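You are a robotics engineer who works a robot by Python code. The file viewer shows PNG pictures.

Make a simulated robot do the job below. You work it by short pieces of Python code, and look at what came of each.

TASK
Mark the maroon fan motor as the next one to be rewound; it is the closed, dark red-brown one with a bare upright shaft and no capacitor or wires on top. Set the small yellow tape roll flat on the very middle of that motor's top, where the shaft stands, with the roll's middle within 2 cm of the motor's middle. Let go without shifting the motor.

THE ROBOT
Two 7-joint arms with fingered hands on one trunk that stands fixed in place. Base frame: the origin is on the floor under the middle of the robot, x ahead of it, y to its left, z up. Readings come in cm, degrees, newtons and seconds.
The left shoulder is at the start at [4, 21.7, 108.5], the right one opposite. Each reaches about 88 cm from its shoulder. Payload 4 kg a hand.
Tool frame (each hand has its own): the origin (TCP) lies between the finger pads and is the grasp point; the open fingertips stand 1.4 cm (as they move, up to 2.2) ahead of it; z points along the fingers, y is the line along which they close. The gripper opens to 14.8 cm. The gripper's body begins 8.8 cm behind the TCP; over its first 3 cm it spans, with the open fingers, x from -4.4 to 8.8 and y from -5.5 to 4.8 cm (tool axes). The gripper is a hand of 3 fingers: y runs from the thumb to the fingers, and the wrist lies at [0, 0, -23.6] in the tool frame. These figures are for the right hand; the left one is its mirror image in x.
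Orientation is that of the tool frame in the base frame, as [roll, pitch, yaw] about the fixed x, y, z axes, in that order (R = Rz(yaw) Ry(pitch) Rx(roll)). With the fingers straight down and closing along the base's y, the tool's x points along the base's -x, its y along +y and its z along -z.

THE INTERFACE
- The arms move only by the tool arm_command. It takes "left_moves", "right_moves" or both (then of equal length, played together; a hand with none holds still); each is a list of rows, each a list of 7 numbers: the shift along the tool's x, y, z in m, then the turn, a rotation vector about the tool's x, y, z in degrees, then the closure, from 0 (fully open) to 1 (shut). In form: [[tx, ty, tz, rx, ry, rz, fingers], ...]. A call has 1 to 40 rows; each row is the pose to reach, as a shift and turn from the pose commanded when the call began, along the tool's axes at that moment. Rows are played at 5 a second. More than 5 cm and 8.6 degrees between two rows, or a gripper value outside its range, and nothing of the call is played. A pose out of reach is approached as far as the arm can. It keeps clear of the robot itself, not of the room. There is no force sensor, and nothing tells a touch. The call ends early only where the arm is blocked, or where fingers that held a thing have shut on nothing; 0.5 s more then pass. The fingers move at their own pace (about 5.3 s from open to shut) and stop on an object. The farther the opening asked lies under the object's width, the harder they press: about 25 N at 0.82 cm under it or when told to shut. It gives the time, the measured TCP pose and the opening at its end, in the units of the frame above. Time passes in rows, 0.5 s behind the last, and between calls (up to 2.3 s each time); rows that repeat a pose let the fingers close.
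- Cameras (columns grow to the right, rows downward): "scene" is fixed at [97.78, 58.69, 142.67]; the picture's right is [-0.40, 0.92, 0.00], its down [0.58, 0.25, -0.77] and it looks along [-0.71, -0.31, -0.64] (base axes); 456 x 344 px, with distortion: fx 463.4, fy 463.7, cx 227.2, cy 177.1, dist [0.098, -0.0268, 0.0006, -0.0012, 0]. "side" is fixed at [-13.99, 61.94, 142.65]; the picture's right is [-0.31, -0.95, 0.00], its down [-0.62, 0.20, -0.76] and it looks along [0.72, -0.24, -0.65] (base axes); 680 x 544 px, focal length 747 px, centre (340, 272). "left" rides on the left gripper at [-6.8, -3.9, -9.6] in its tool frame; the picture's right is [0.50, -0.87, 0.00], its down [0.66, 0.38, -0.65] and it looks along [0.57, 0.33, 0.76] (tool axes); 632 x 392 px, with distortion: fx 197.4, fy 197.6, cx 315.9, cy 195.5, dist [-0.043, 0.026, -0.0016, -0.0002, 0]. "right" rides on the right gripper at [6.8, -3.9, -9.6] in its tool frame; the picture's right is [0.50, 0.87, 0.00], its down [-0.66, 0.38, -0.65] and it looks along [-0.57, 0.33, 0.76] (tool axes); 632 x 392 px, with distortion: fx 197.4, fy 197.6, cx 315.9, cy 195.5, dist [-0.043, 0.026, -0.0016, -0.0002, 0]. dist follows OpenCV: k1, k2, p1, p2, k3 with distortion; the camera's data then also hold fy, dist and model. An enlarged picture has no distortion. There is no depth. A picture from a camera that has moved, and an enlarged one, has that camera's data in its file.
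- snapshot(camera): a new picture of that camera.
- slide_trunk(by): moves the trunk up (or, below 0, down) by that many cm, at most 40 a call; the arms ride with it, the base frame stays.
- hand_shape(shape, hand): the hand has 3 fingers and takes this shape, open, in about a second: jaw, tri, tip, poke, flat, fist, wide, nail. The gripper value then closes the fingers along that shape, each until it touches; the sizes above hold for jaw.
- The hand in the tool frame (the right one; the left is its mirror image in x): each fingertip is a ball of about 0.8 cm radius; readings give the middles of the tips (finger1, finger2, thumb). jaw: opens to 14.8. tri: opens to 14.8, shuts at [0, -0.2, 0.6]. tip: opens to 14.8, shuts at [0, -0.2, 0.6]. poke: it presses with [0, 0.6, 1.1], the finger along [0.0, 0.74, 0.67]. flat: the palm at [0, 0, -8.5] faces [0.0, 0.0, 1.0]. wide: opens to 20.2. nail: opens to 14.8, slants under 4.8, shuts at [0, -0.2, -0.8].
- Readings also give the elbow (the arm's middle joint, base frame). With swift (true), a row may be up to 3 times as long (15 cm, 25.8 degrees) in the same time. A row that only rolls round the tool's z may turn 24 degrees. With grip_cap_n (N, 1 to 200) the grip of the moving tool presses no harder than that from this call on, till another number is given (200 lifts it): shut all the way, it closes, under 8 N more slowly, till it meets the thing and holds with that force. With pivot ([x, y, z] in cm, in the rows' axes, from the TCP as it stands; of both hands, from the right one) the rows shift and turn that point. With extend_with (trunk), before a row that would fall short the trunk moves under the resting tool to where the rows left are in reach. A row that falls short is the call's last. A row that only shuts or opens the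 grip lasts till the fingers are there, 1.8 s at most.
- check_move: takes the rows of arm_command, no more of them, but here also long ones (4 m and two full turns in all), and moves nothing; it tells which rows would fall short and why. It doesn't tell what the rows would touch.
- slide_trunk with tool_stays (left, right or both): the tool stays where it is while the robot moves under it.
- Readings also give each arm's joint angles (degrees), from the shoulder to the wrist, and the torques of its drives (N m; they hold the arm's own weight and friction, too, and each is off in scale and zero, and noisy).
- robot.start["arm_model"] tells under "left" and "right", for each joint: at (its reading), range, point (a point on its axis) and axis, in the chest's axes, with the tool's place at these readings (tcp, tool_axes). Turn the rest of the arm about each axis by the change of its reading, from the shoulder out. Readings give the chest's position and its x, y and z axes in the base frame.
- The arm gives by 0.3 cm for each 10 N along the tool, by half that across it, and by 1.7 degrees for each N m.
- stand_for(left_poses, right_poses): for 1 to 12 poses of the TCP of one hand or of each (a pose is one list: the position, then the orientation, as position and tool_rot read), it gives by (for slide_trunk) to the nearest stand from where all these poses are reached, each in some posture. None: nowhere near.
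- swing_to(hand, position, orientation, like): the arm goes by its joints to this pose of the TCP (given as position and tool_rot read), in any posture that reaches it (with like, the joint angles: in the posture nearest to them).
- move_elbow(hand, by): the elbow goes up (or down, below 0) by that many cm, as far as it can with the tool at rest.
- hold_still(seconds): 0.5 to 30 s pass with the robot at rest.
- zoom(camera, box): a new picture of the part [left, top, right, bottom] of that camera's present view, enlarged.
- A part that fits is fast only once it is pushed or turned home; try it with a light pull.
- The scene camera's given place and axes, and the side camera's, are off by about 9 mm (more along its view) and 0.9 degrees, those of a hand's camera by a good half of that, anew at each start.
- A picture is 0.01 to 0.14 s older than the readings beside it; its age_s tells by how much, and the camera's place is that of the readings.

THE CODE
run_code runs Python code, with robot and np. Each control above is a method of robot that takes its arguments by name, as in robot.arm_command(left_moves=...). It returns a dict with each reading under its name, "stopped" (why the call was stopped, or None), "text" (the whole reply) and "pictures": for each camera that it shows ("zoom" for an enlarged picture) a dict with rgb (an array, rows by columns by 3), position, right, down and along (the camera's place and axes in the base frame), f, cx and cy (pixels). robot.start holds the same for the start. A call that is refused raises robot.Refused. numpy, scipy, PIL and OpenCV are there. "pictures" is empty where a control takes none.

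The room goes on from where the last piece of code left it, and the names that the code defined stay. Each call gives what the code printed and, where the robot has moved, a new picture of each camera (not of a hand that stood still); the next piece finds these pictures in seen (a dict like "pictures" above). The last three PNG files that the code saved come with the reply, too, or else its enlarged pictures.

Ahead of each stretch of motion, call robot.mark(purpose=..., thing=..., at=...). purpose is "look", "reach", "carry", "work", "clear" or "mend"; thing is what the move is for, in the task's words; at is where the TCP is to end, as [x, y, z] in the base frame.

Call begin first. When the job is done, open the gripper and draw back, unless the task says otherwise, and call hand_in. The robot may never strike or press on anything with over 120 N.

Request:
begin()

```text
The code runs in /workdir/runs/start0.
clock: 0.0
left_position: [40.26, 50.73, 106.3]
left_tool_rot: [-179.9, 0.1, 179.8]
left_grip_width: 14.77
left_shape: jaw
left_fingertips: [[-7.14, 4.04, 0.66], [7.11, 4.04, 0.63], [0.02, -8.22, 0.65]]
left_joint angles: [109.0, -0.5, 73.1, 87.9, -58.0, -135.9, 47.8]
left_joint torques: [20.03, -0.76, -6.47, -1.04, -0.05, 0.04, 0.01]
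left_elbow: [38.5, 24.38, 121.09]
right_position: [45.05, 5.0, 101.64]
right_tool_rot: [180.0, -0.1, -180.0]
right_grip_width: 14.8
right_shape: jaw
right_fingertips: [[7.04, 4.1, 0.59], [-7.07, 4.09, 0.55], [-0.03, -8.25, 0.64]]
right_joint angles: [109.4, 5.4, -85.0, 86.7, -112.3, 120.6, 132.2]
right_joint torques: [14.59, 1.39, 6.0, -1.69, 0.17, 0.2, -0.04]
right_elbow: [38.51, -22.18, 121.13]
trunk travel left (down, up): [-25.4, 25.1]
chest position: [0.55, 0.07, 108.46]
chest axes: [[1.0, 0.0, -0.0048], [0.0, 1.0, -0.0013], [0.0048, 0.0013, 1.0]]
at 0 s; pictures: scene, right, left, side
```

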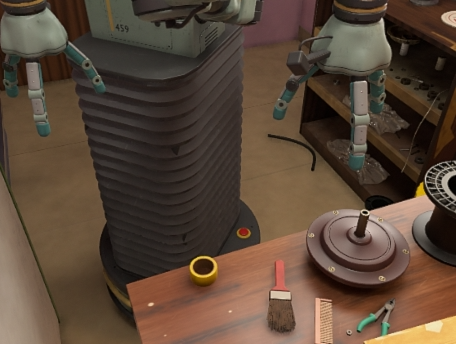

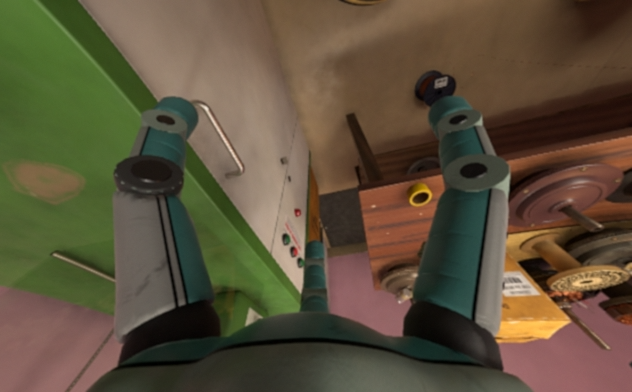

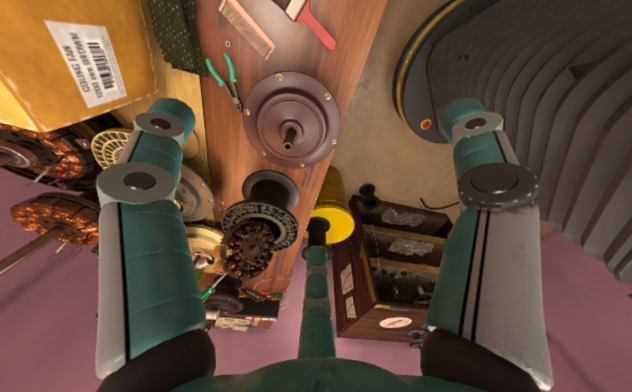

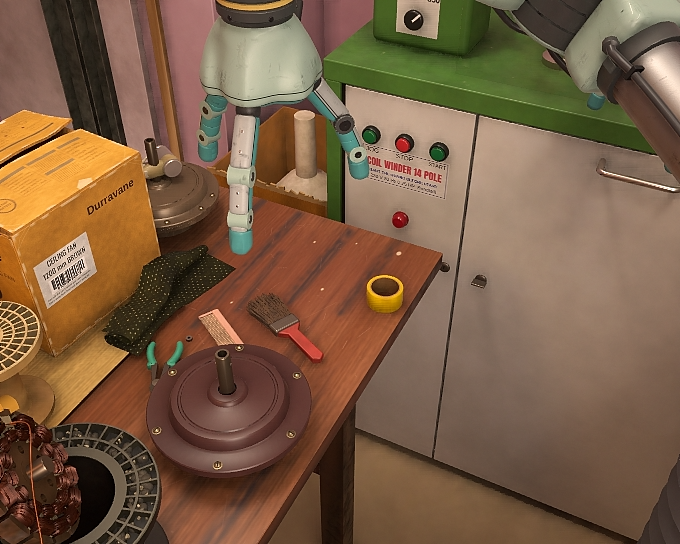

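```python
import numpy as np, cv2
from PIL import Image
S=robot.start
for k,v in S['pictures'].items():
    print(k,{a:(b if a!='rgb' else b.shape) for a,b in v.items()})
print(S['arm_model'])
Z={}
def zm(name,cam,box):
    r=robot.zoom(camera=cam,box=box)
    p=r['pictures']['zoom'];Z[name]=p
    Image.fromarray(p['rgb']).save(name+'.png')
    print(name,{a:(b if a!='rgb' else b.shape) for a,b in p.items()})
zm('side_t','side',[345,255,425,335])
zm('scene_t','scene',[174,242,234,302])
zm('side_m','side',[135,310,325,500])
```

```text
scene {'position': array([ 97.78,  58.69, 142.67]), 'right': array([-0.399,  0.917,  0.   ]), 'down': array([ 0.5829,  0.2536, -0.772 ]), 'along': array([-0.7079, -0.308 , -0.6356]), 'f': 463.4, 'cx': 227.2, 'cy': 177.1, 'fy': 463.7, 'dist': array([ 0.098 , -0.0268,  0.0006, -0.0012,  0.    ]), 'model': 'radial', 'age_s': 0.074, 'rgb': (344, 456, 3)}
right {'position': array([ 38.08,   1.1 , 111.32]), 'right': array([-5.006e-01,  8.657e-01,  6.000e-04]), 'down': array([0.6559, 0.3789, 0.6529]), 'along': array([ 0.565 ,  0.3272, -0.7575]), 'f': 197.4, 'cx': 315.9, 'cy': 195.5, 'fy': 197.6, 'dist': array([-0.043 ,  0.026 , -0.0016, -0.0002,  0.    ]), 'model': 'radial', 'age_s': 0.033, 'rgb': (392, 632, 3)}
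left {'position': array([ 47.  ,  46.81, 115.98]), 'right': array([-0.5017, -0.865 ,  0.0012]), 'down': array([-0.6549,  0.3807,  0.6528]), 'along': array([-0.5652,  0.3267, -0.7575]), 'f': 197.4, 'cx': 315.9, 'cy': 195.5, 'fy': 197.6, 'dist': array([-0.043 ,  0.026 , -0.0016, -0.0002,  0.    ]), 'model': 'radial', 'age_s': 0.024, 'rgb': (392, 632, 3)}
side {'position': array([-13.99,  61.94, 142.65]), 'right': array([-0.3143, -0.9493,  0.    ]), 'down': array([-0.6172,  0.2043, -0.7598]), 'along': array([ 0.7213, -0.2388, -0.6501]), 'f': 747.3, 'cx': 340.0, 'cy': 272.0, 'age_s': 0.1, 'rgb': (544, 680, 3)}
{'left': {'at': [109.05, -0.52, 73.12, 87.95, -57.95, -135.9, 47.79], 'range': [[-66.0, 170.0], [-23.0, 147.0], [-147.0, 147.0], [2.0, 144.0], [-164.0, 164.0], [-164.0, 164.0], [-172.0, 172.0]], 'point': [[3.48, 14.5, 0.12], [3.48, 21.52, 0.13], [13.82, 21.41, 3.75], [37.68, 24.04, 13.05], [40.05, 32.4, 16.59], [39.03, 50.45, 22.06], [39.08, 50.46, 16.56]], 'axis': [[0.0, -1.0, -0.0013], [-0.3309, -0.0012, 0.9437], [-0.9436, 0.0096, -0.3308], [-0.3191, -0.2915, 0.9018], [0.054, -0.9556, -0.2898], [0.5748, -0.644, 0.5048], [-0.0103, -0.0021, 0.9999]], 'slides': [False, False, False, False, False, False, False], 'tcp': [39.27, 50.5, -1.51], 'tool_axes': [[-0.9999, 0.0028, -0.0103], [0.0028, 1.0, 0.0021], [0.0103, 0.0021, -0.9999]]}, 'right': {'at': [109.44, 5.38, -84.99, 86.7, -112.29, 120.55, 132.22], 'range': [[-66.0, 170.0], [-23.0, 147.0], [-147.0, 147.0], [2.0, 144.0], [-164.0, 164.0], [-164.0, 164.0], [-172.0, 172.0]], 'point': [[3.48, -14.78, 0.08], [3.48, -21.8, 0.07], [13.75, -22.83, 3.75], [37.89, -22.26, 12.68], [41.69, -13.96, 14.86], [43.81, 4.64, 17.39], [43.85, 4.65, 11.89]], 'axis': [[0.0, -1.0, -0.0013], [0.3373, 0.0012, -0.9414], [0.9372, -0.0942, 0.3357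], [-0.3437, -0.0881, 0.9349], [0.1123, 0.9846, 0.1341], [-0.578, 0.6424, -0.5032], [0.0077, 0.0022, -1.0]], 'slides': [False, False, False, False, False, False, False], 'tcp': [43.99, 4.69, -6.18], 'tool_axes': [[-1.0, 0.0001, -0.0077], [0.0001, 1.0, 0.0022], [0.0077, 0.0022, -1.0]]}}
side_t {'position': array([-13.99,  61.94, 142.65]), 'right': array([-0.3143, -0.9493,  0.    ]), 'down': array([-0.6172,  0.2043, -0.7598]), 'along': array([ 0.7213, -0.2388, -0.6501]), 'f': 5081.7, 'cx': 34.0, 'cy': 115.6, 'age_s': 0.1, 'rgb': (544, 680, 3)}
scene_t {'position': array([ 97.78,  58.69, 142.67]), 'right': array([-0.399,  0.917,  0.   ]), 'down': array([ 0.5829,  0.2536, -0.772 ]), 'along': array([-0.7079, -0.308 , -0.6356]), 'f': 2711.0, 'cx': 362.9, 'cy': -378.3, 'age_s': 0.074, 'rgb': (347, 456, 3)}
side_m {'position': array([-13.99,  61.94, 142.65]), 'right': array([-0.3143, -0.9493,  0.    ]), 'down': array([-0.6172,  0.2043, -0.7598]), 'along': array([ 0.7213, -0.2388, -0.6501]), 'f': 2139.7, 'cx': 654.9, 'cy': -108.8, 'age_s': 0.1, 'rgb': (544, 680, 3)}
at 0 s; pictures: side_t.png, scene_t.png, side_m.png
```

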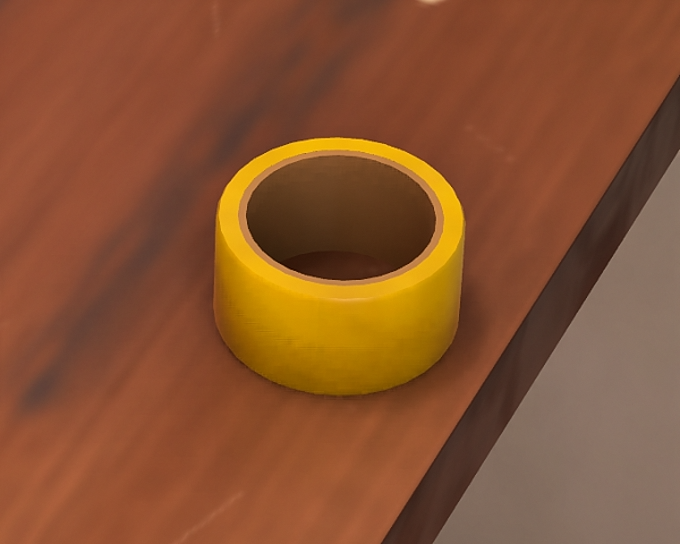

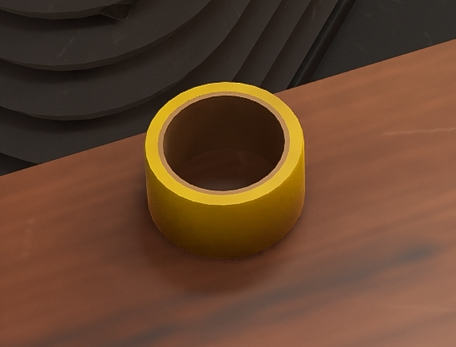

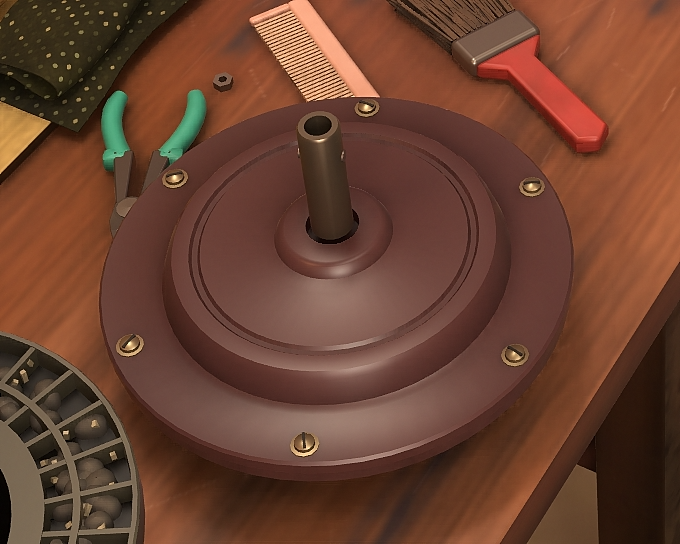

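```python
zm('scene_m','scene',[295,190,425,300])
zm('left_m','left',[230,60,355,180])
zm('right_t','right',[390,170,450,220])
```

```text
scene_m {'position': array([ 97.78,  58.69, 142.67]), 'right': array([-0.399,  0.917,  0.   ]), 'down': array([ 0.5829,  0.2536, -0.772 ]), 'along': array([-0.7079, -0.308 , -0.6356]), 'f': 1473.6, 'cx': -188.8, 'cy': -40.4, 'age_s': 0.074, 'rgb': (347, 456, 3)}
left_m {'position': array([ 47.  ,  46.81, 115.98]), 'right': array([-0.5017, -0.865 ,  0.0012]), 'down': array([-0.6549,  0.3807,  0.6528]), 'along': array([-0.5652,  0.3267, -0.7575]), 'f': 631.6, 'cx': 391.9, 'cy': 438.7, 'age_s': 0.024, 'rgb': (389, 632, 3)}
right_t {'position': array([ 38.08,   1.1 , 111.32]), 'right': array([-5.006e-01,  8.657e-01,  6.000e-04]), 'down': array([0.6559, 0.3789, 0.6529]), 'along': array([ 0.565 ,  0.3272, -0.7575]), 'f': 1513.6, 'cx': -492.3, 'cy': 197.2, 'age_s': 0.033, 'rgb': (389, 632, 3)}
at 0 s; pictures: scene_m.png, left_m.png, right_t.png
```

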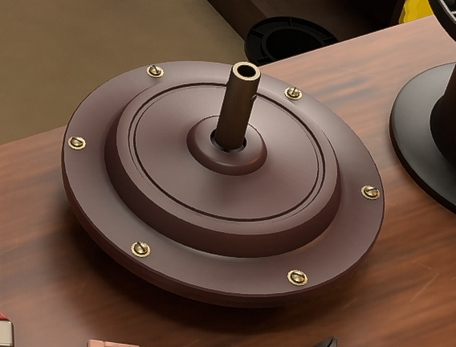

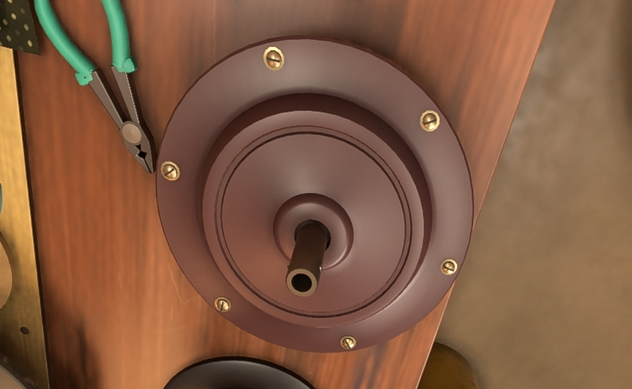

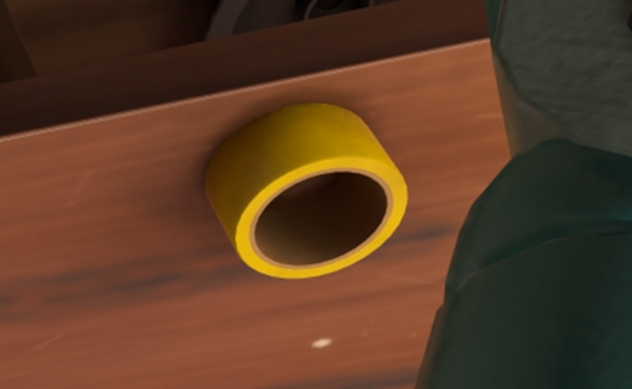

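```python
from scipy.optimize import least_squares
from scipy.spatial.transform import Rotation as Rot
def ray(p,uv):
    u,v=uv
    if 'dist' in p:
        K=np.array([[p['f'],0,p['cx']],[0,p['fy'],p['cy']],[0,0,1]])
        x,y=cv2.undistortPoints(np.array([[[u,v]]],float),K,np.array(p['dist'])).ravel()
    else: x,y=(u-p['cx'])/p['f'],(v-p['cy'])/p['f']
    d=x*np.array(p['right'])+y*np.array(p['down'])+np.array(p['along'])
    return np.array(p['position'],float),d/np.linalg.norm(d)
def tri(obs):
    A=np.zeros((3,3));b=np.zeros(3);R=[]
    for p,uv in obs:
        o,d=ray(p,uv);M=np.eye(3)-np.outer(d,d);A+=M;b+=M@o;R.append((o,M))
    X=np.linalg.solve(A,b)
    return X.round(2),[round(float(np.linalg.norm(M@(X-o))),2) for o,M in R]
def onz(p,uv,z):
    o,d=ray(p,uv);return o+d*(z-o[2])/d[2]
print('tape',tri([(Z['side_t'],(341,218)),(Z['scene_t'],(224.5,143)),(Z['right_t'],(322,217))]))
print('shaft',tri([(Z['side_m'],(318,125)),(Z['scene_m'],(245.5,71)),(Z['left_m'],(302,282))]))
print('shaftbase',tri([(Z['side_m'],(332,223)),(Z['scene_m'],(228,137)),(Z['left_m'],(312.5,237))]))
sc={'side_m':[(367,106),(531,185),(514,354),(303,443),(129,344),(175,178)],'scene_m':[(155,71),(293,93),(371,192),(297,277),(141,249),(76,143)],'left_m':[(274,58),(430,121),(449,267),(348,344),(222,305),(170,171)]}
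for k,v in sc.items():
    print(k,[onz(Z[k],uv,81).round(1)[:2].tolist() for uv in v])
zm('left_a','left',[200,0,400,125])
zm('side_a','side',[130,190,460,454])
zm('scene_a','scene',[230,220,420,344])
```

```text
tape (array([51.19, 34.34, 79.77]), [0.01, 0.44, 0.44])
shaft (array([37.37, 57.16, 89.09]), [0.12, 0.11, 0.06])
shaftbase (array([37.35, 57.16, 84.06]), [0.09, 0.08, 0.03])
side_m [[45.6, 54.3], [39.5, 49.2], [32.1, 51.9], [30.7, 59.8], [36.8, 64.8], [44.1, 62.1]]
scene_m [[30.5, 52.0], [29.1, 60.0], [35.3, 65.2], [42.9, 62.5], [44.3, 54.5], [38.2, 49.3]]
left_m [[44.7, 54.7], [38.4, 49.5], [30.8, 52.2], [29.3, 60.3], [35.6, 65.5], [43.2, 62.7]]
left_a {'position': array([ 47.  ,  46.81, 115.98]), 'right': array([-0.5017, -0.865 ,  0.0012]), 'down': array([-0.6549,  0.3807,  0.6528]), 'along': array([-0.5652,  0.3267, -0.7575]), 'f': 604.9, 'cx': 365.3, 'cy': 606.0, 'age_s': 0.024, 'rgb': (389, 632, 3)}
side_a {'position': array([-13.99,  61.94, 142.65]), 'right': array([-0.3143, -0.9493,  0.    ]), 'down': array([-0.6172,  0.2043, -0.7598]), 'along': array([ 0.7213, -0.2388, -0.6501]), 'f': 1539.9, 'cx': 432.7, 'cy': 169.0, 'age_s': 0.1, 'rgb': (544, 680, 3)}
scene_a {'position': array([ 97.78,  58.69, 142.67]), 'right': array([-0.399,  0.917,  0.   ]), 'down': array([ 0.5829,  0.2536, -0.772 ]), 'along': array([-0.7079, -0.308 , -0.6356]), 'f': 1129.4, 'cx': -7.0, 'cy': -78.8, 'age_s': 0.074, 'rgb': (347, 456, 3)}
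at 0 s; pictures: left_a.png, side_a.png, scene_a.png
```

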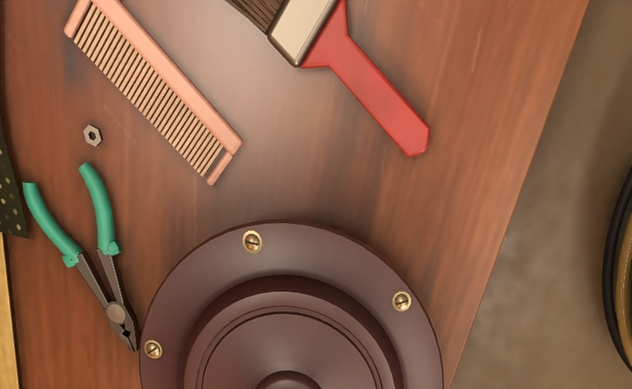

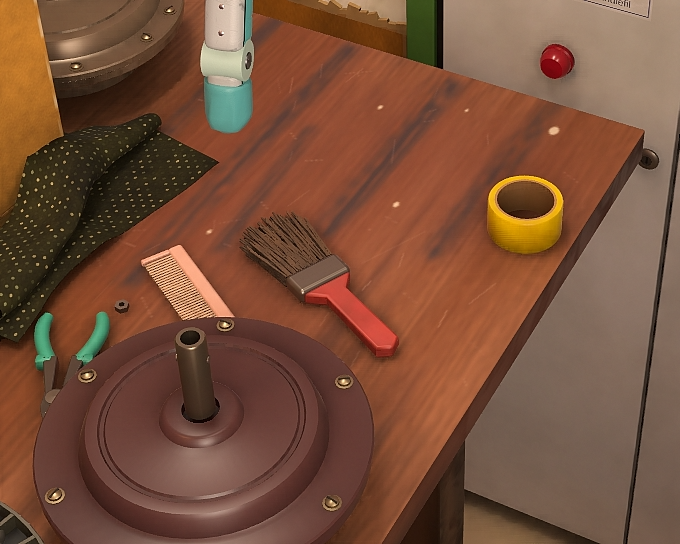

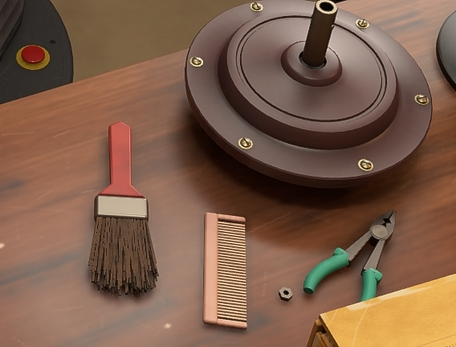

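```python
pts={
'tape':[('side_t',(341,218)),('scene_t',(224.5,143)),('right_t',(322,217))],
'shaft':[('side_m',(318,125)),('scene_m',(245.5,71)),('left_m',(302,282))],
'nut':[('side_m',(222.5,80)),('scene_a',(285.5,292)),('left_a',(92,135))],
'pl':[('scene_a',(380,231)),('left_m',(131,132))],
'spot1':[('side_a',(396,204)),('right_t',(321,342)),('scene_a',(1,246))],
'spot2':[('side_a',(209,232)),('scene_a',(167,326))],
'brush':[('side_m',(594,139)),('scene_a',(120,123)),('left_a',(419,154.5))],
}
order_scene=[4,5,0,1,2,3]
for i in range(6):
    pts['s%d'%i]=[('side_m',sc['side_m'][i]),('left_m',sc['left_m'][i]),('scene_m',sc['scene_m'][order_scene[i]])]
for k,v in pts.items(): print(k,tri([(Z[a],uv) for a,uv in v]))
zm('scene_c','scene',[110,240,250,344])
zm('right_c','right',[340,160,450,260])
zm('side_f','side',[170,70,400,270])
```

```text
tape (array([51.19, 34.34, 79.77]), [0.01, 0.44, 0.44])
shaft (array([37.37, 57.16, 89.09]), [0.12, 0.11, 0.06])
nut (array([52.28, 59.51, 77.54]), [0.2, 0.14, 0.11])
pl (array([45.58, 64.45, 78.05]), [0.03, 0.03])
spot1 (array([55.95, 41.34, 77.27]), [0.13, 0.43, 0.38])
spot2 (array([57.45, 53.13, 77.03]), [0.1, 0.1])
brush (array([43.49, 45.55, 78.14]), [0.08, 0.23, 0.28])
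s0 (array([44.8 , 54.48, 81.71]), [0.14, 0.09, 0.13])
s1 (array([38.76, 49.39, 81.77]), [0.07, 0.14, 0.12])
s2 (array([31.35, 52.1 , 81.89]), [0.05, 0.11, 0.1])
s3 (array([29.98, 59.88, 81.96]), [0.1, 0.15, 0.16])
s4 (array([36.03, 64.97, 81.88]), [0.21, 0.12, 0.2])
s5 (array([43.41, 62.27, 81.74]), [0.21, 0.12, 0.17])
scene_c {'position': array([ 97.78,  58.69, 142.67]), 'right': array([-0.399,  0.917,  0.   ]), 'down': array([ 0.5829,  0.2536, -0.772 ]), 'along': array([-0.7079, -0.308 , -0.6356]), 'f': 1521.7, 'cx': 381.2, 'cy': -199.4, 'age_s': 0.074, 'rgb': (347, 456, 3)}
right_c {'position': array([ 38.08,   1.1 , 111.32]), 'right': array([-5.006e-01,  8.657e-01,  6.000e-04]), 'down': array([0.6559, 0.3789, 0.6529]), 'along': array([ 0.565 ,  0.3272, -0.7575]), 'f': 756.8, 'cx': 7.8, 'cy': 137.2, 'age_s': 0.033, 'rgb': (389, 632, 3)}
side_f {'position': array([-13.99,  61.94, 142.65]), 'right': array([-0.3143, -0.9493,  0.    ]), 'down': array([-0.6172,  0.2043, -0.7598]), 'along': array([ 0.7213, -0.2388, -0.6501]), 'f': 2032.7, 'cx': 489.6, 'cy': 549.4, 'age_s': 0.1, 'rgb': (544, 680, 3)}
at 0 s; pictures: scene_c.png, right_c.png, side_f.png
```

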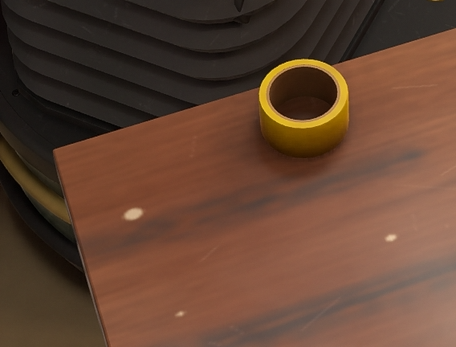

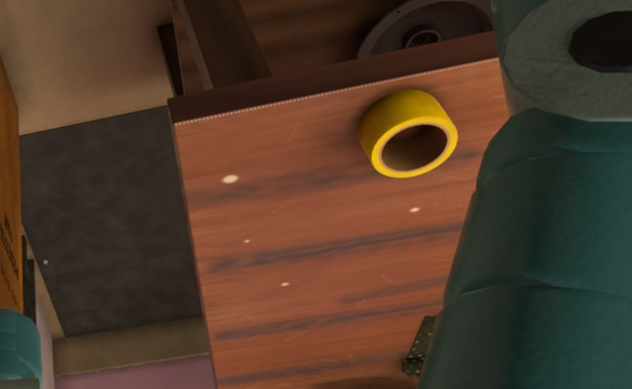

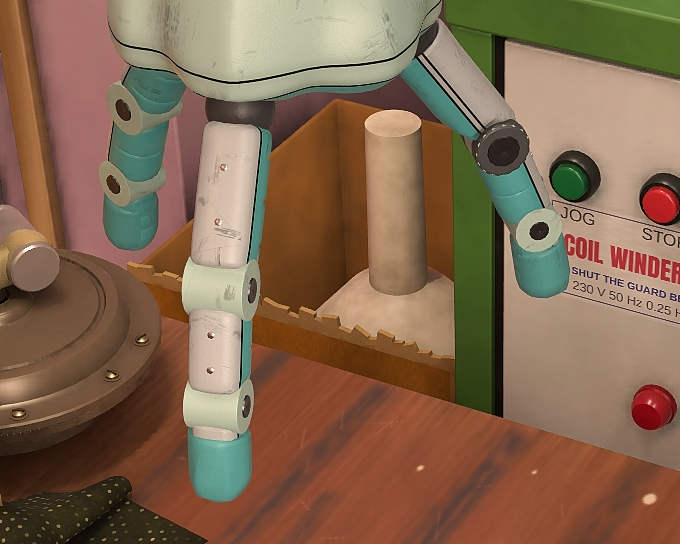

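```python
pts['spot1']=[('side_a',(396,204)),('right_t',(321,342)),('scene_c',(391,238))]
pts['spot3']=[('side_a',(554,131)),('right_c',(230,179)),('scene_c',(133,214))]
pts['spot4']=[('side_a',(466.5,110.5)),('right_c',(246.5,241)),('scene_c',(180.5,314))]
pts['spot5']=[('side_a',(380,107)),('right_c',(285,284))]
pts['corner']=[('side_a',(644,130)),('right_c',(174,123)),('scene_c',(54,150))]
cams=['side','scene','left','right']
def proj(p,X,c=None):
    o=np.array(p['position'],float);R=np.array([p['right'],p['down'],p['along']],float)
    if c is not None:
        o=o+R.T@c[:3];R=Rot.from_rotvec(np.radians(c[3:])).as_matrix().T@R
    x=(np.atleast_2d(X)-o)@R.T
    a=x[:,0]/x[:,2];b=x[:,1]/x[:,2]
    if 'dist' in p:
        k1,k2,p1,p2,k3=p['dist'];r2=a*a+b*b;s=1+k1*r2+k2*r2*r2
        a,b=a*s+2*p1*a*b+p2*(r2+2*a*a),b*s+p1*(r2+2*b*b)+2*p2*a*b
    return np.stack([p['f']*a+p['cx'],p.get('fy',p['f'])*b+p['cy']],1)
names=list(pts)
def res(v):
    C=v[:24].reshape(4,6);P=v[24:-1].reshape(-1,3);zt=v[-1];r=[]
    for i,c in enumerate(cams):
        s=1 if i<2 else .55
        r+=list(C[i]/(s*np.array([.5,.5,.8,.52,.52,.52])))
    for n,X in zip(names,P):
        for a,uv in pts[n]:
            r+=list((proj(Z[a],X,C[cams.index(a.split('_')[0])])[0]-uv)/max(1.0,Z[a]['f']/2000))
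        if n.startswith('spot') or n=='corner': r.append((X[2]-zt)/.05)
    zs=np.array([P[names.index('s%d'%i)][2] for i in range(6)]);r+=list((zs-zs.mean())/.05)
    return np.array(r)
v0=np.r_[np.zeros(24),np.concatenate([tri([(Z[a],uv) for a,uv in pts[n]])[0] for n in names]),77]
sol=least_squares(res,v0,loss='soft_l1')
C=dict(zip(cams,sol.x[:24].reshape(4,6)));P=dict(zip(names,sol.x[24:-1].reshape(-1,3)))
sd=np.sqrt(np.diag(np.linalg.inv(sol.jac.T@sol.jac)))
print(sol.cost,sol.x[-1],sd[-1],sd[24:30]);[print(k,v.round(2)) for k,v in {**C,**P}.items()]
def corr(p,cam):
    c=C[cam];q=dict(p)
    o=np.array(p['position'],float);R=np.array([p['right'],p['down'],p['along']],float)
    q['position']=o+R.T@c[:3];R=Rot.from_rotvec(np.radians(c[3:])).as_matrix().T@R
    q['right'],q['down'],q['along']=R
    return q
zt=P['tape'][2]
q=corr(Z['side_t'],'side')
for uv in [(217,215),(465,222),(246,216),(436,220),(341,138),(341,300)]:print('tape r',np.linalg.norm(onz(q,uv,zt)-P['tape']))
print('bottom',np.linalg.norm((onz(q,(335,395),sol.x[-1])-P['tape'])[:2]))
def circ(c,r,z,n=90):
    t=np.linspace(0,2*np.pi,n);return np.c_[c[0]+r*np.cos(t),c[1]+r*np.sin(t),np.full(n,z)]
def overlay(p,curves,name,s=2):
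    im=cv2.resize(p['rgb'],None,fx=s,fy=s,interpolation=cv2.INTER_CUBIC)
    for X in curves:
        for u in proj(p,X): cv2.circle(im,(int(round(u[0]*s)),int(round(u[1]*s))),1,(0,255,255),-1)
    Image.fromarray(im).save(name)
zm('side_h','side',[195,340,260,415]);zm('scene_h','scene',[338,202,384,252]);zm('right_h','right',[505,155,632,250])
```

```text
11.798392884648106 77.79067231893086 0.38899364486019705 [0.27653016 0.23176976 0.36886802 0.25723265 0.28444171 0.31451179]
side [ 0.11  0.15 -0.17  0.21 -0.17  0.04]
scene [0.09 0.13 1.92 0.2  0.33 0.07]
left [-0.08  0.02  0.2   0.07  0.01  0.  ]
right [-0.15  0.17 -0.2  -0.11 -0.02  0.18]
tape [51.07 34.58 80.18]
shaft [37.37 57.17 89.31]
nut [52.03 59.46 78.14]
pl [45.56 64.13 78.83]
spot1 [55.79 41.46 77.79]
spot2 [57.01 53.22 77.78]
brush [43.32 45.76 78.71]
s0 [44.69 54.51 82.16]
s1 [38.71 49.52 82.15]
s2 [31.36 52.19 82.16]
s3 [30.01 59.89 82.18]
s4 [36.   64.89 82.17]
s5 [43.31 62.19 82.14]
spot3 [59.55 29.23 77.8 ]
spot4 [63.48 34.07 77.79]
spot5 [65.65 39.56 77.8 ]
corner [57.74 23.46 77.78]
tape r 2.2953534873251695
tape r 2.2979490577920374
tape r 1.7573196804181468
tape r 1.7626626134075332
tape r 2.306219086392789
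tape r 2.2311298320223445
bottom 2.218268029171086
side_h {'position': array([-13.99,  61.94, 142.65]), 'right': array([-0.3143, -0.9493,  0.    ]), 'down': array([-0.6172,  0.2043, -0.7598]), 'along': array([ 0.7213, -0.2388, -0.6501]), 'f': 5420.5, 'cx': 1156.0, 'cy': -493.2, 'age_s': 0.1, 'rgb': (544, 680, 3)}
scene_h {'position': array([ 97.78,  58.69, 142.67]), 'right': array([-0.399,  0.917,  0.   ]), 'down': array([ 0.5829,  0.2536, -0.772 ]), 'along': array([-0.7079, -0.308 , -0.6356]), 'f': 3233.7, 'cx': -697.8, 'cy': -171.8, 'age_s': 0.074, 'rgb': (347, 456, 3)}
right_h {'position': array([ 38.08,   1.1 , 111.32]), 'right': array([-5.006e-01,  8.657e-01,  6.000e-04]), 'down': array([0.6559, 0.3789, 0.6529]), 'along': array([ 0.565 ,  0.3272, -0.7575]), 'f': 795.3, 'cx': -682.5, 'cy': 164.4, 'age_s': 0.033, 'rgb': (389, 632, 3)}
at 0 s; pictures: side_h.png, scene_h.png, right_h.png
```

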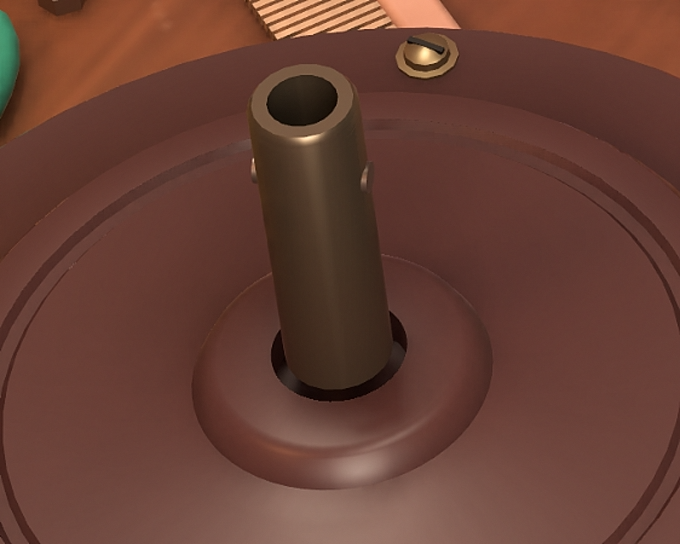

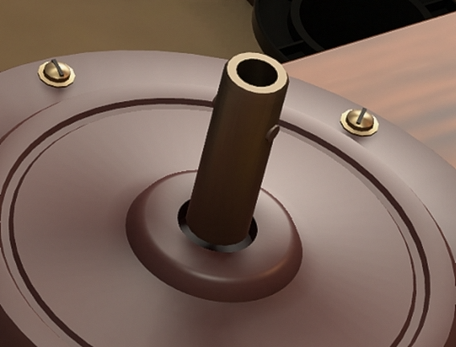

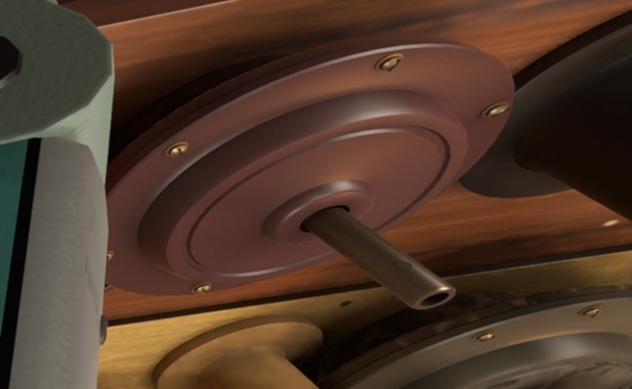

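```python
q=corr(Z['right_h'],'right')
for n in ['shaft']+['s%d'%i for i in range(6)]: print(n,proj(q,P[n]).round(1))
pts['shaft']=[('side_h',(302,99.5)),('scene_h',(257.5,72)),('left_m',(302,282)),('right_h',(437,297))]
pts['hubhole']=[('side_h',(339.5,349)),('scene_h',(217.5,222)),('left_m',(312.5,237))]
for uv in [(177,150),(389,62),(496,109),(202,289)]:
    n=min(['s%d'%i for i in range(6)],key=lambda n:np.linalg.norm(proj(q,P[n])[0]-uv));print(n,uv);pts[n].append(('right_h',uv))
names=list(pts)
v0=np.r_[np.zeros(24),np.concatenate([tri([(Z[a],uv) for a,uv in pts[n]])[0] for n in names]),77]
sol=least_squares(res,v0)
C=dict(zip(cams,sol.x[:24].reshape(4,6)));P=dict(zip(names,sol.x[24:-1].reshape(-1,3)))
sd=np.sqrt(np.diag(np.linalg.inv(sol.jac.T@sol.jac)))
print(sol.cost,sol.x[-1],sd[-1],sd[24:30]);[print(k,v.round(2)) for k,v in {**C,**P}.items()]
c=P['shaft'];h=P['hubhole'][2]
overlay(corr(Z['side_h'],'side'),[circ(c,.75,c[2]-.3),circ(c,.98,h),circ(c,1.75,h),circ(c,2.2,h-.5)],'o1.png')
c=P['tape']
overlay(corr(Z['side_t'],'side'),[circ(c,2.3,c[2]),circ(c,1.76,c[2]),circ(c,2.3,sol.x[-1])],'o2.png')
```

```text
shaft [[438.3 301.9]]
s0 [[105.5 258.5]]
s1 [[180.4 150.8]]
s2 [[396.4  63.2]]
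s3 [[503.8 111.4]]
s4 [[386.8 227.8]]
s5 [[204.3 289.5]]
s1 (177, 150)
s2 (389, 62)
s3 (496, 109)
s5 (202, 289)
21.99249568696759 77.52944091691916 0.32010012928216075 [0.22922186 0.21091874 0.30505503 0.23214886 0.25440701 0.2713302 ]
side [-0.01  0.39 -0.28  0.25 -0.15  0.07]
scene [0.1  0.13 1.8  0.06 0.36 0.05]
left [-0.16  0.1   0.29  0.25 -0.01  0.01]
right [-0.34  0.27 -0.26  0.21  0.08  0.31]
tape [51.11 34.66 79.95]
shaft [37.31 57.34 89.1 ]
nut [52.1  59.61 77.9 ]
pl [45.61 64.3  78.61]
spot1 [55.85 41.56 77.54]
spot2 [57.07 53.35 77.53]
brush [43.36 45.87 78.43]
s0 [44.71 54.65 81.92]
s1 [38.72 49.64 81.92]
s2 [31.36 52.33 81.91]
s3 [29.99 60.04 81.93]
s4 [36.   65.07 81.93]
s5 [43.34 62.36 81.92]
spot3 [59.63 29.27 77.54]
spot4 [63.56 34.12 77.53]
spot5 [65.76 39.63 77.53]
corner [57.81 23.48 77.51]
hubhole [37.33 57.34 84.04]
at 0 s; pictures: o1.png, o2.png
```

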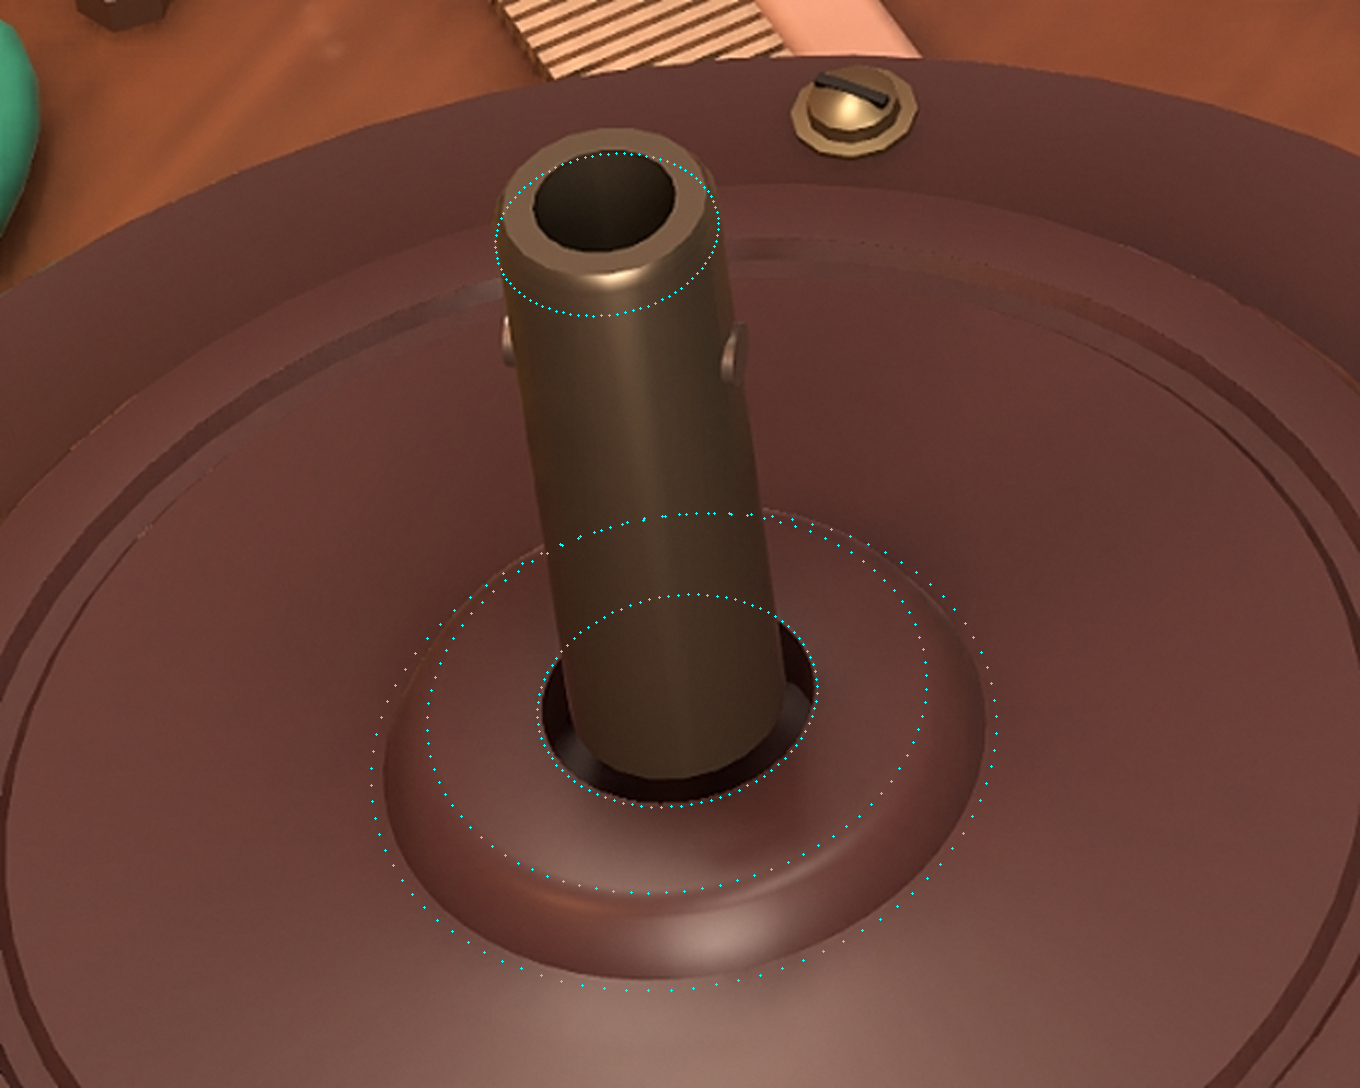

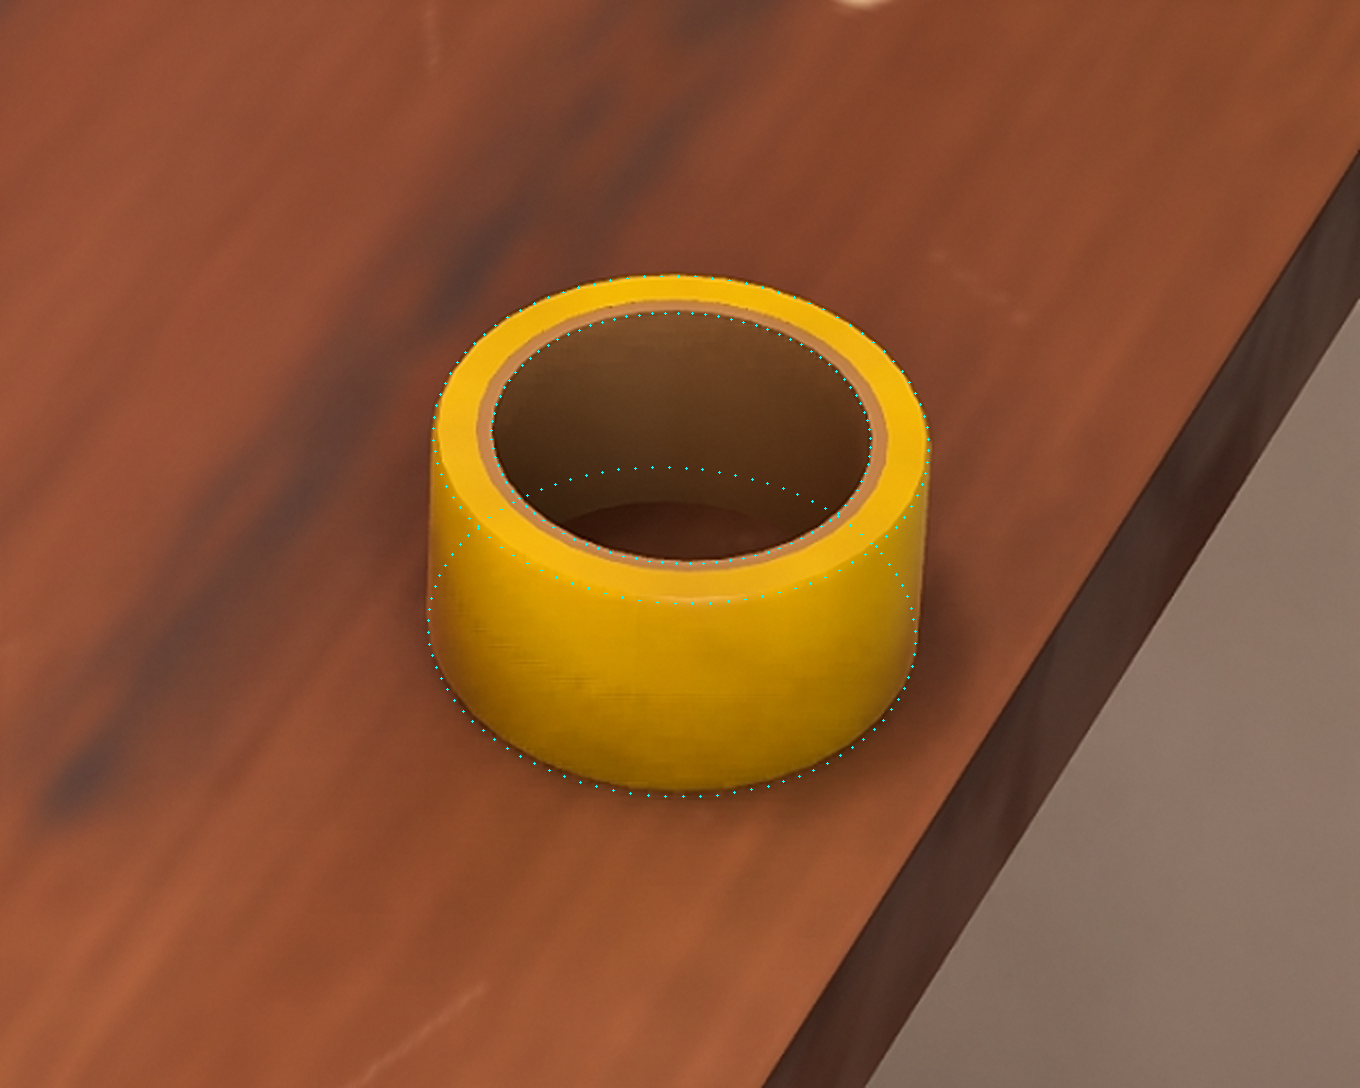

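```python
RD=Rot.from_euler('xyz',[180,0,180],degrees=True)
cur={'p':np.array(S['left_position'],float),'R':Rot.from_euler('xyz',S['left_tool_rot'],degrees=True),'g':0.0}
def rows_for(path):
    out=[]
    for p,R,g in path:
        t=cur['R'].inv().apply(np.array(p)-cur['p'])/100
        r=np.degrees((cur['R'].inv()*R).as_rotvec())
        out.append([*map(float,t),*map(float,r),float(g)])
    return out
def play(path,**kw):
    r=robot.arm_command(left_moves=rows_for(path),**kw)
    cur['p']=np.array(path[-1][0],float);cur['R']=path[-1][1];cur['g']=path[-1][2]
    print(r['text']);return r
def bez(ctrl,n):
    from math import comb
    ctrl=np.array(ctrl,float);m=len(ctrl)-1
    t=np.linspace(0,1,400);B=sum(comb(m,i)*(t**i*(1-t)**(m-i))[:,None]*ctrl[i] for i in range(m+1))
    s=np.r_[0,np.cumsum(np.linalg.norm(np.diff(B,axis=0),axis=1))]
    u=np.linspace(0,1,n+1)[1:];u=(3*u*u-2*u**3)*s[-1]
    return np.stack([np.interp(u,s,B[:,k]) for k in range(3)],1)
T=P['tape'];M=P['hubhole']
print(robot.check_move(left_moves=rows_for([([T[0],T[1],86],RD,.4),([T[0],T[1],80.2],RD,.4),([T[0],T[1],94],RD,.4),([M[0],M[1],94],RD,.4),([M[0],M[1],86.5],RD,.4),([M[0],M[1],104],RD,.4)]))['text'])
```

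```text
every row is in reach
left fingertips at the last pose, as now bent (base frame): [[44.3, 61.4, 103.6], [30.1, 61.4, 103.6], [37.2, 49.1, 103.5]]
at 0 s; pictures: scene, side
```

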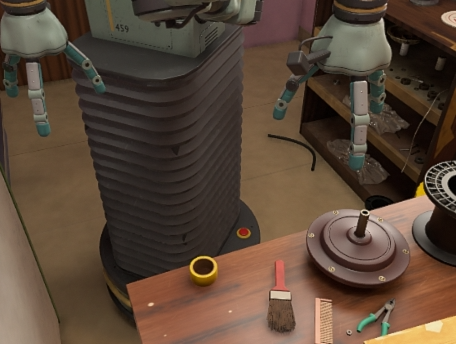

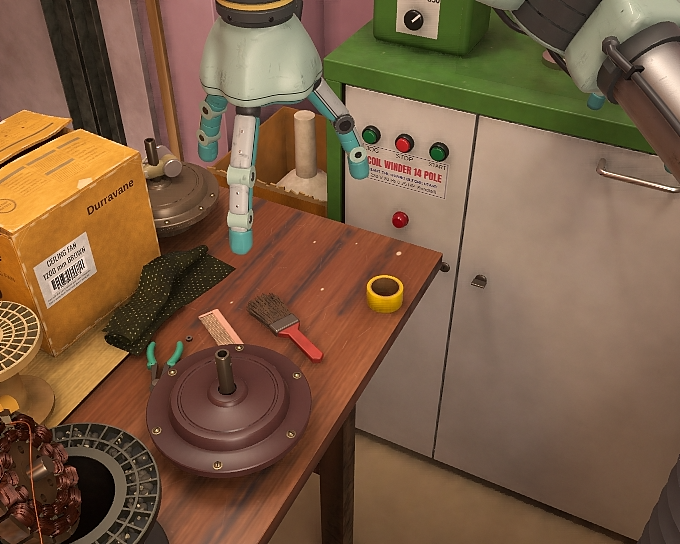

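```python
goal=[T[0],T[1],84.5]
robot.mark(purpose='reach',thing='small yellow tape roll',at=[float(T[0]),float(T[1]),80.2])
W=bez([cur['p'],[47,41,102],[T[0],T[1],95],goal],14)
r=play([(p,RD,0.48*min(1,(i+1)/13)) for i,p in enumerate(W)])
r1=r
zm('side_1','side',[315,195,455,325]);zm('scene_1','scene',[155,195,255,295]);zm('left_1','left',[230,90,400,250])
```

```text
clock: 5.4
left_position: [51.02, 34.67, 84.57]
left_tool_rot: [-179.8, 0.1, 179.8]
left_grip_width: 7.62
left_shape: jaw
left_fingertips: [[-3.9, 2.28, 0.65], [4.03, 2.36, 0.66], [0.02, -4.64, 0.59]]
left_joint angles: [113.9, -16.7, 127.2, 95.2, -93.4, -70.9, 44.7]
left_joint torques: [22.5, -0.08, -5.62, -1.72, 0.0, -0.07, -0.05]
left_elbow: [37.36, 13.39, 121.29]
right_position: [44.9, 4.93, 101.64]
right_tool_rot: [-179.9, -0.2, -180.0]
right_grip_width: 14.8
right_shape: jaw
right_fingertips: [[7.04, 4.1, 0.59], [-7.07, 4.09, 0.55], [-0.03, -8.25, 0.64]]
right_joint angles: [109.5, 5.3, -85.0, 86.6, -112.3, 120.6, 132.2]
right_joint torques: [14.79, 1.19, 5.89, -1.96, 0.2, 0.17, -0.01]
right_elbow: [38.51, -22.18, 121.13]
left joints allow a turn about the tool's z of: [220.0, -120.0]
trunk travel left (down, up): [-25.4, 25.1]
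chest position: [0.6, -0.03, 108.41]
chest axes: [[1.0, 0.0, -0.005], [0.0, 1.0, -0.0006], [0.005, 0.0006, 1.0]]
side_1 {'position': array([-13.99,  61.94, 142.65]), 'right': array([-0.3143, -0.9493,  0.    ]), 'down': array([-0.6172,  0.2043, -0.7598]), 'along': array([ 0.7213, -0.2388, -0.6501]), 'f': 3127.2, 'cx': 151.7, 'cy': 322.2, 'age_s': 0.07, 'rgb': (544, 680, 3)}
scene_1 {'position': array([ 97.78,  58.69, 142.67]), 'right': array([-0.399,  0.917,  0.   ]), 'down': array([ 0.5829,  0.2536, -0.772 ]), 'along': array([-0.7079, -0.308 , -0.6356]), 'f': 1620.8, 'cx': 305.1, 'cy': -62.6, 'age_s': 0.111, 'rgb': (347, 456, 3)}
left_1 {'position': array([57.73, 30.61, 94.36]), 'right': array([-5.043e-01, -8.635e-01,  6.000e-04]), 'down': array([-0.6533,  0.382 ,  0.6536]), 'along': array([-0.5646,  0.3294, -0.7568]), 'f': 475.3, 'cx': 318.1, 'cy': 256.6, 'age_s': 0.027, 'rgb': (389, 632, 3)}
at 5 s; pictures: scene, left, side, side_1.png, scene_1.png, left_1.png
```

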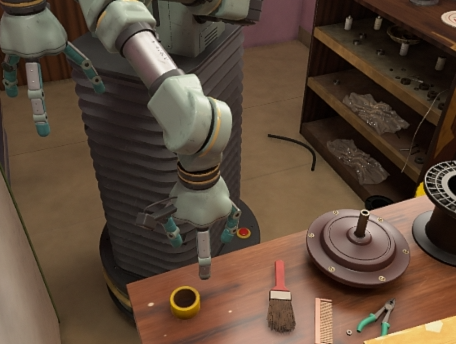

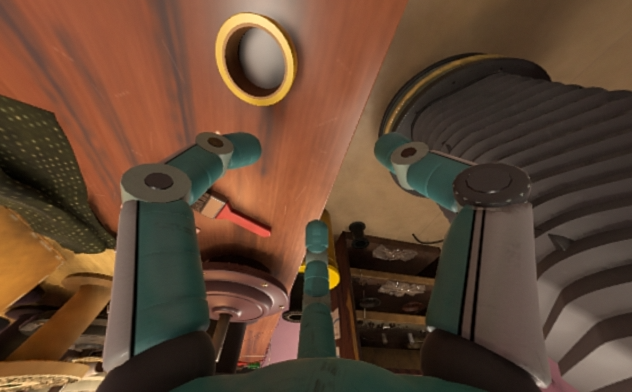

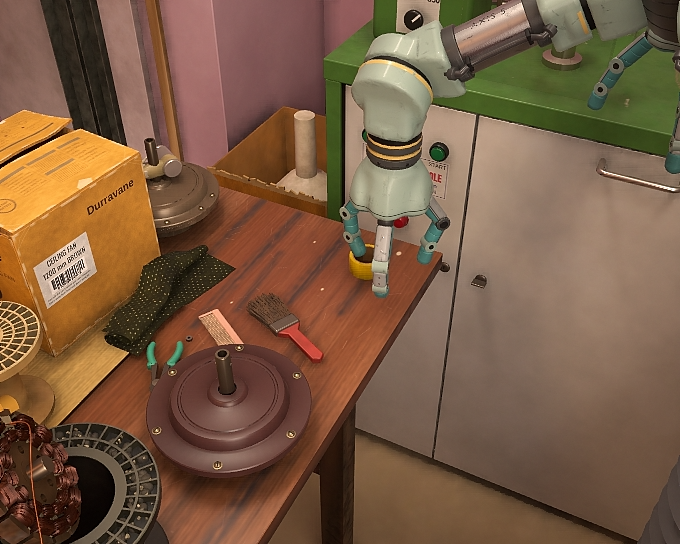

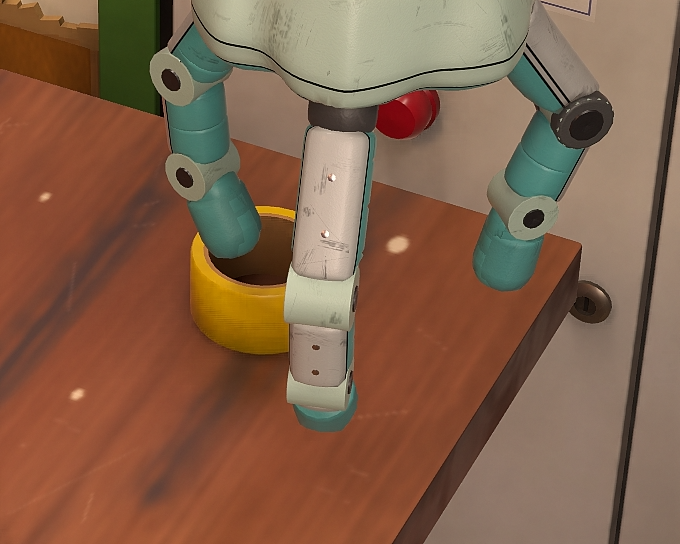

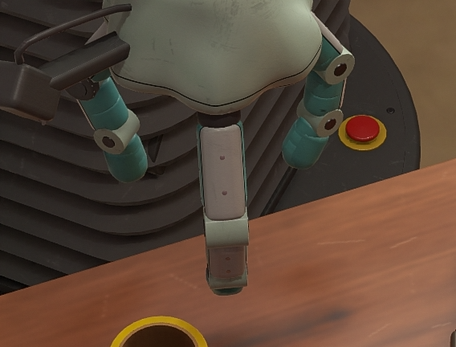

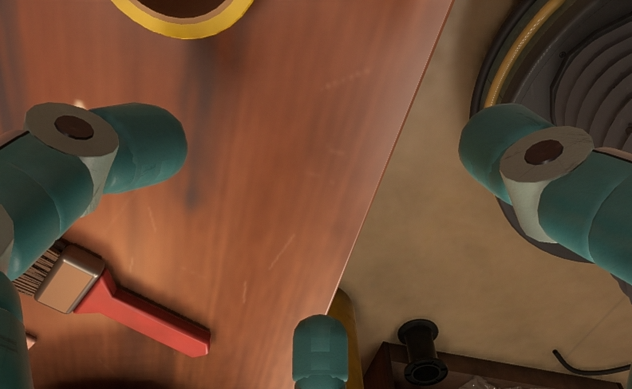

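```python
zm('side_2','side',[325,225,405,300]);zm('scene_2','scene',[155,272,215,332]);zm('left_2','left',[195,0,320,120])
```

```text
side_2 {'position': array([-13.99,  61.94, 142.65]), 'right': array([-0.3143, -0.9493,  0.    ]), 'down': array([-0.6172,  0.2043, -0.7598]), 'along': array([ 0.7213, -0.2388, -0.6501]), 'f': 5420.5, 'cx': 158.7, 'cy': 340.9, 'age_s': 0.07, 'rgb': (544, 680, 3)}
scene_2 {'position': array([ 97.78,  58.69, 142.67]), 'right': array([-0.399,  0.917,  0.   ]), 'down': array([ 0.5829,  0.2536, -0.772 ]), 'along': array([-0.7079, -0.308 , -0.6356]), 'f': 2729.7, 'cx': 474.3, 'cy': -555.0, 'age_s': 0.111, 'rgb': (347, 456, 3)}
left_2 {'position': array([57.73, 30.61, 94.36]), 'right': array([-5.043e-01, -8.635e-01,  6.000e-04]), 'down': array([-0.6533,  0.382 ,  0.6536]), 'along': array([-0.5646,  0.3294, -0.7568]), 'f': 629.8, 'cx': 504.9, 'cy': 630.9, 'age_s': 0.027, 'rgb': (389, 632, 3)}
at 5 s; pictures: side_2.png, scene_2.png, left_2.png
```

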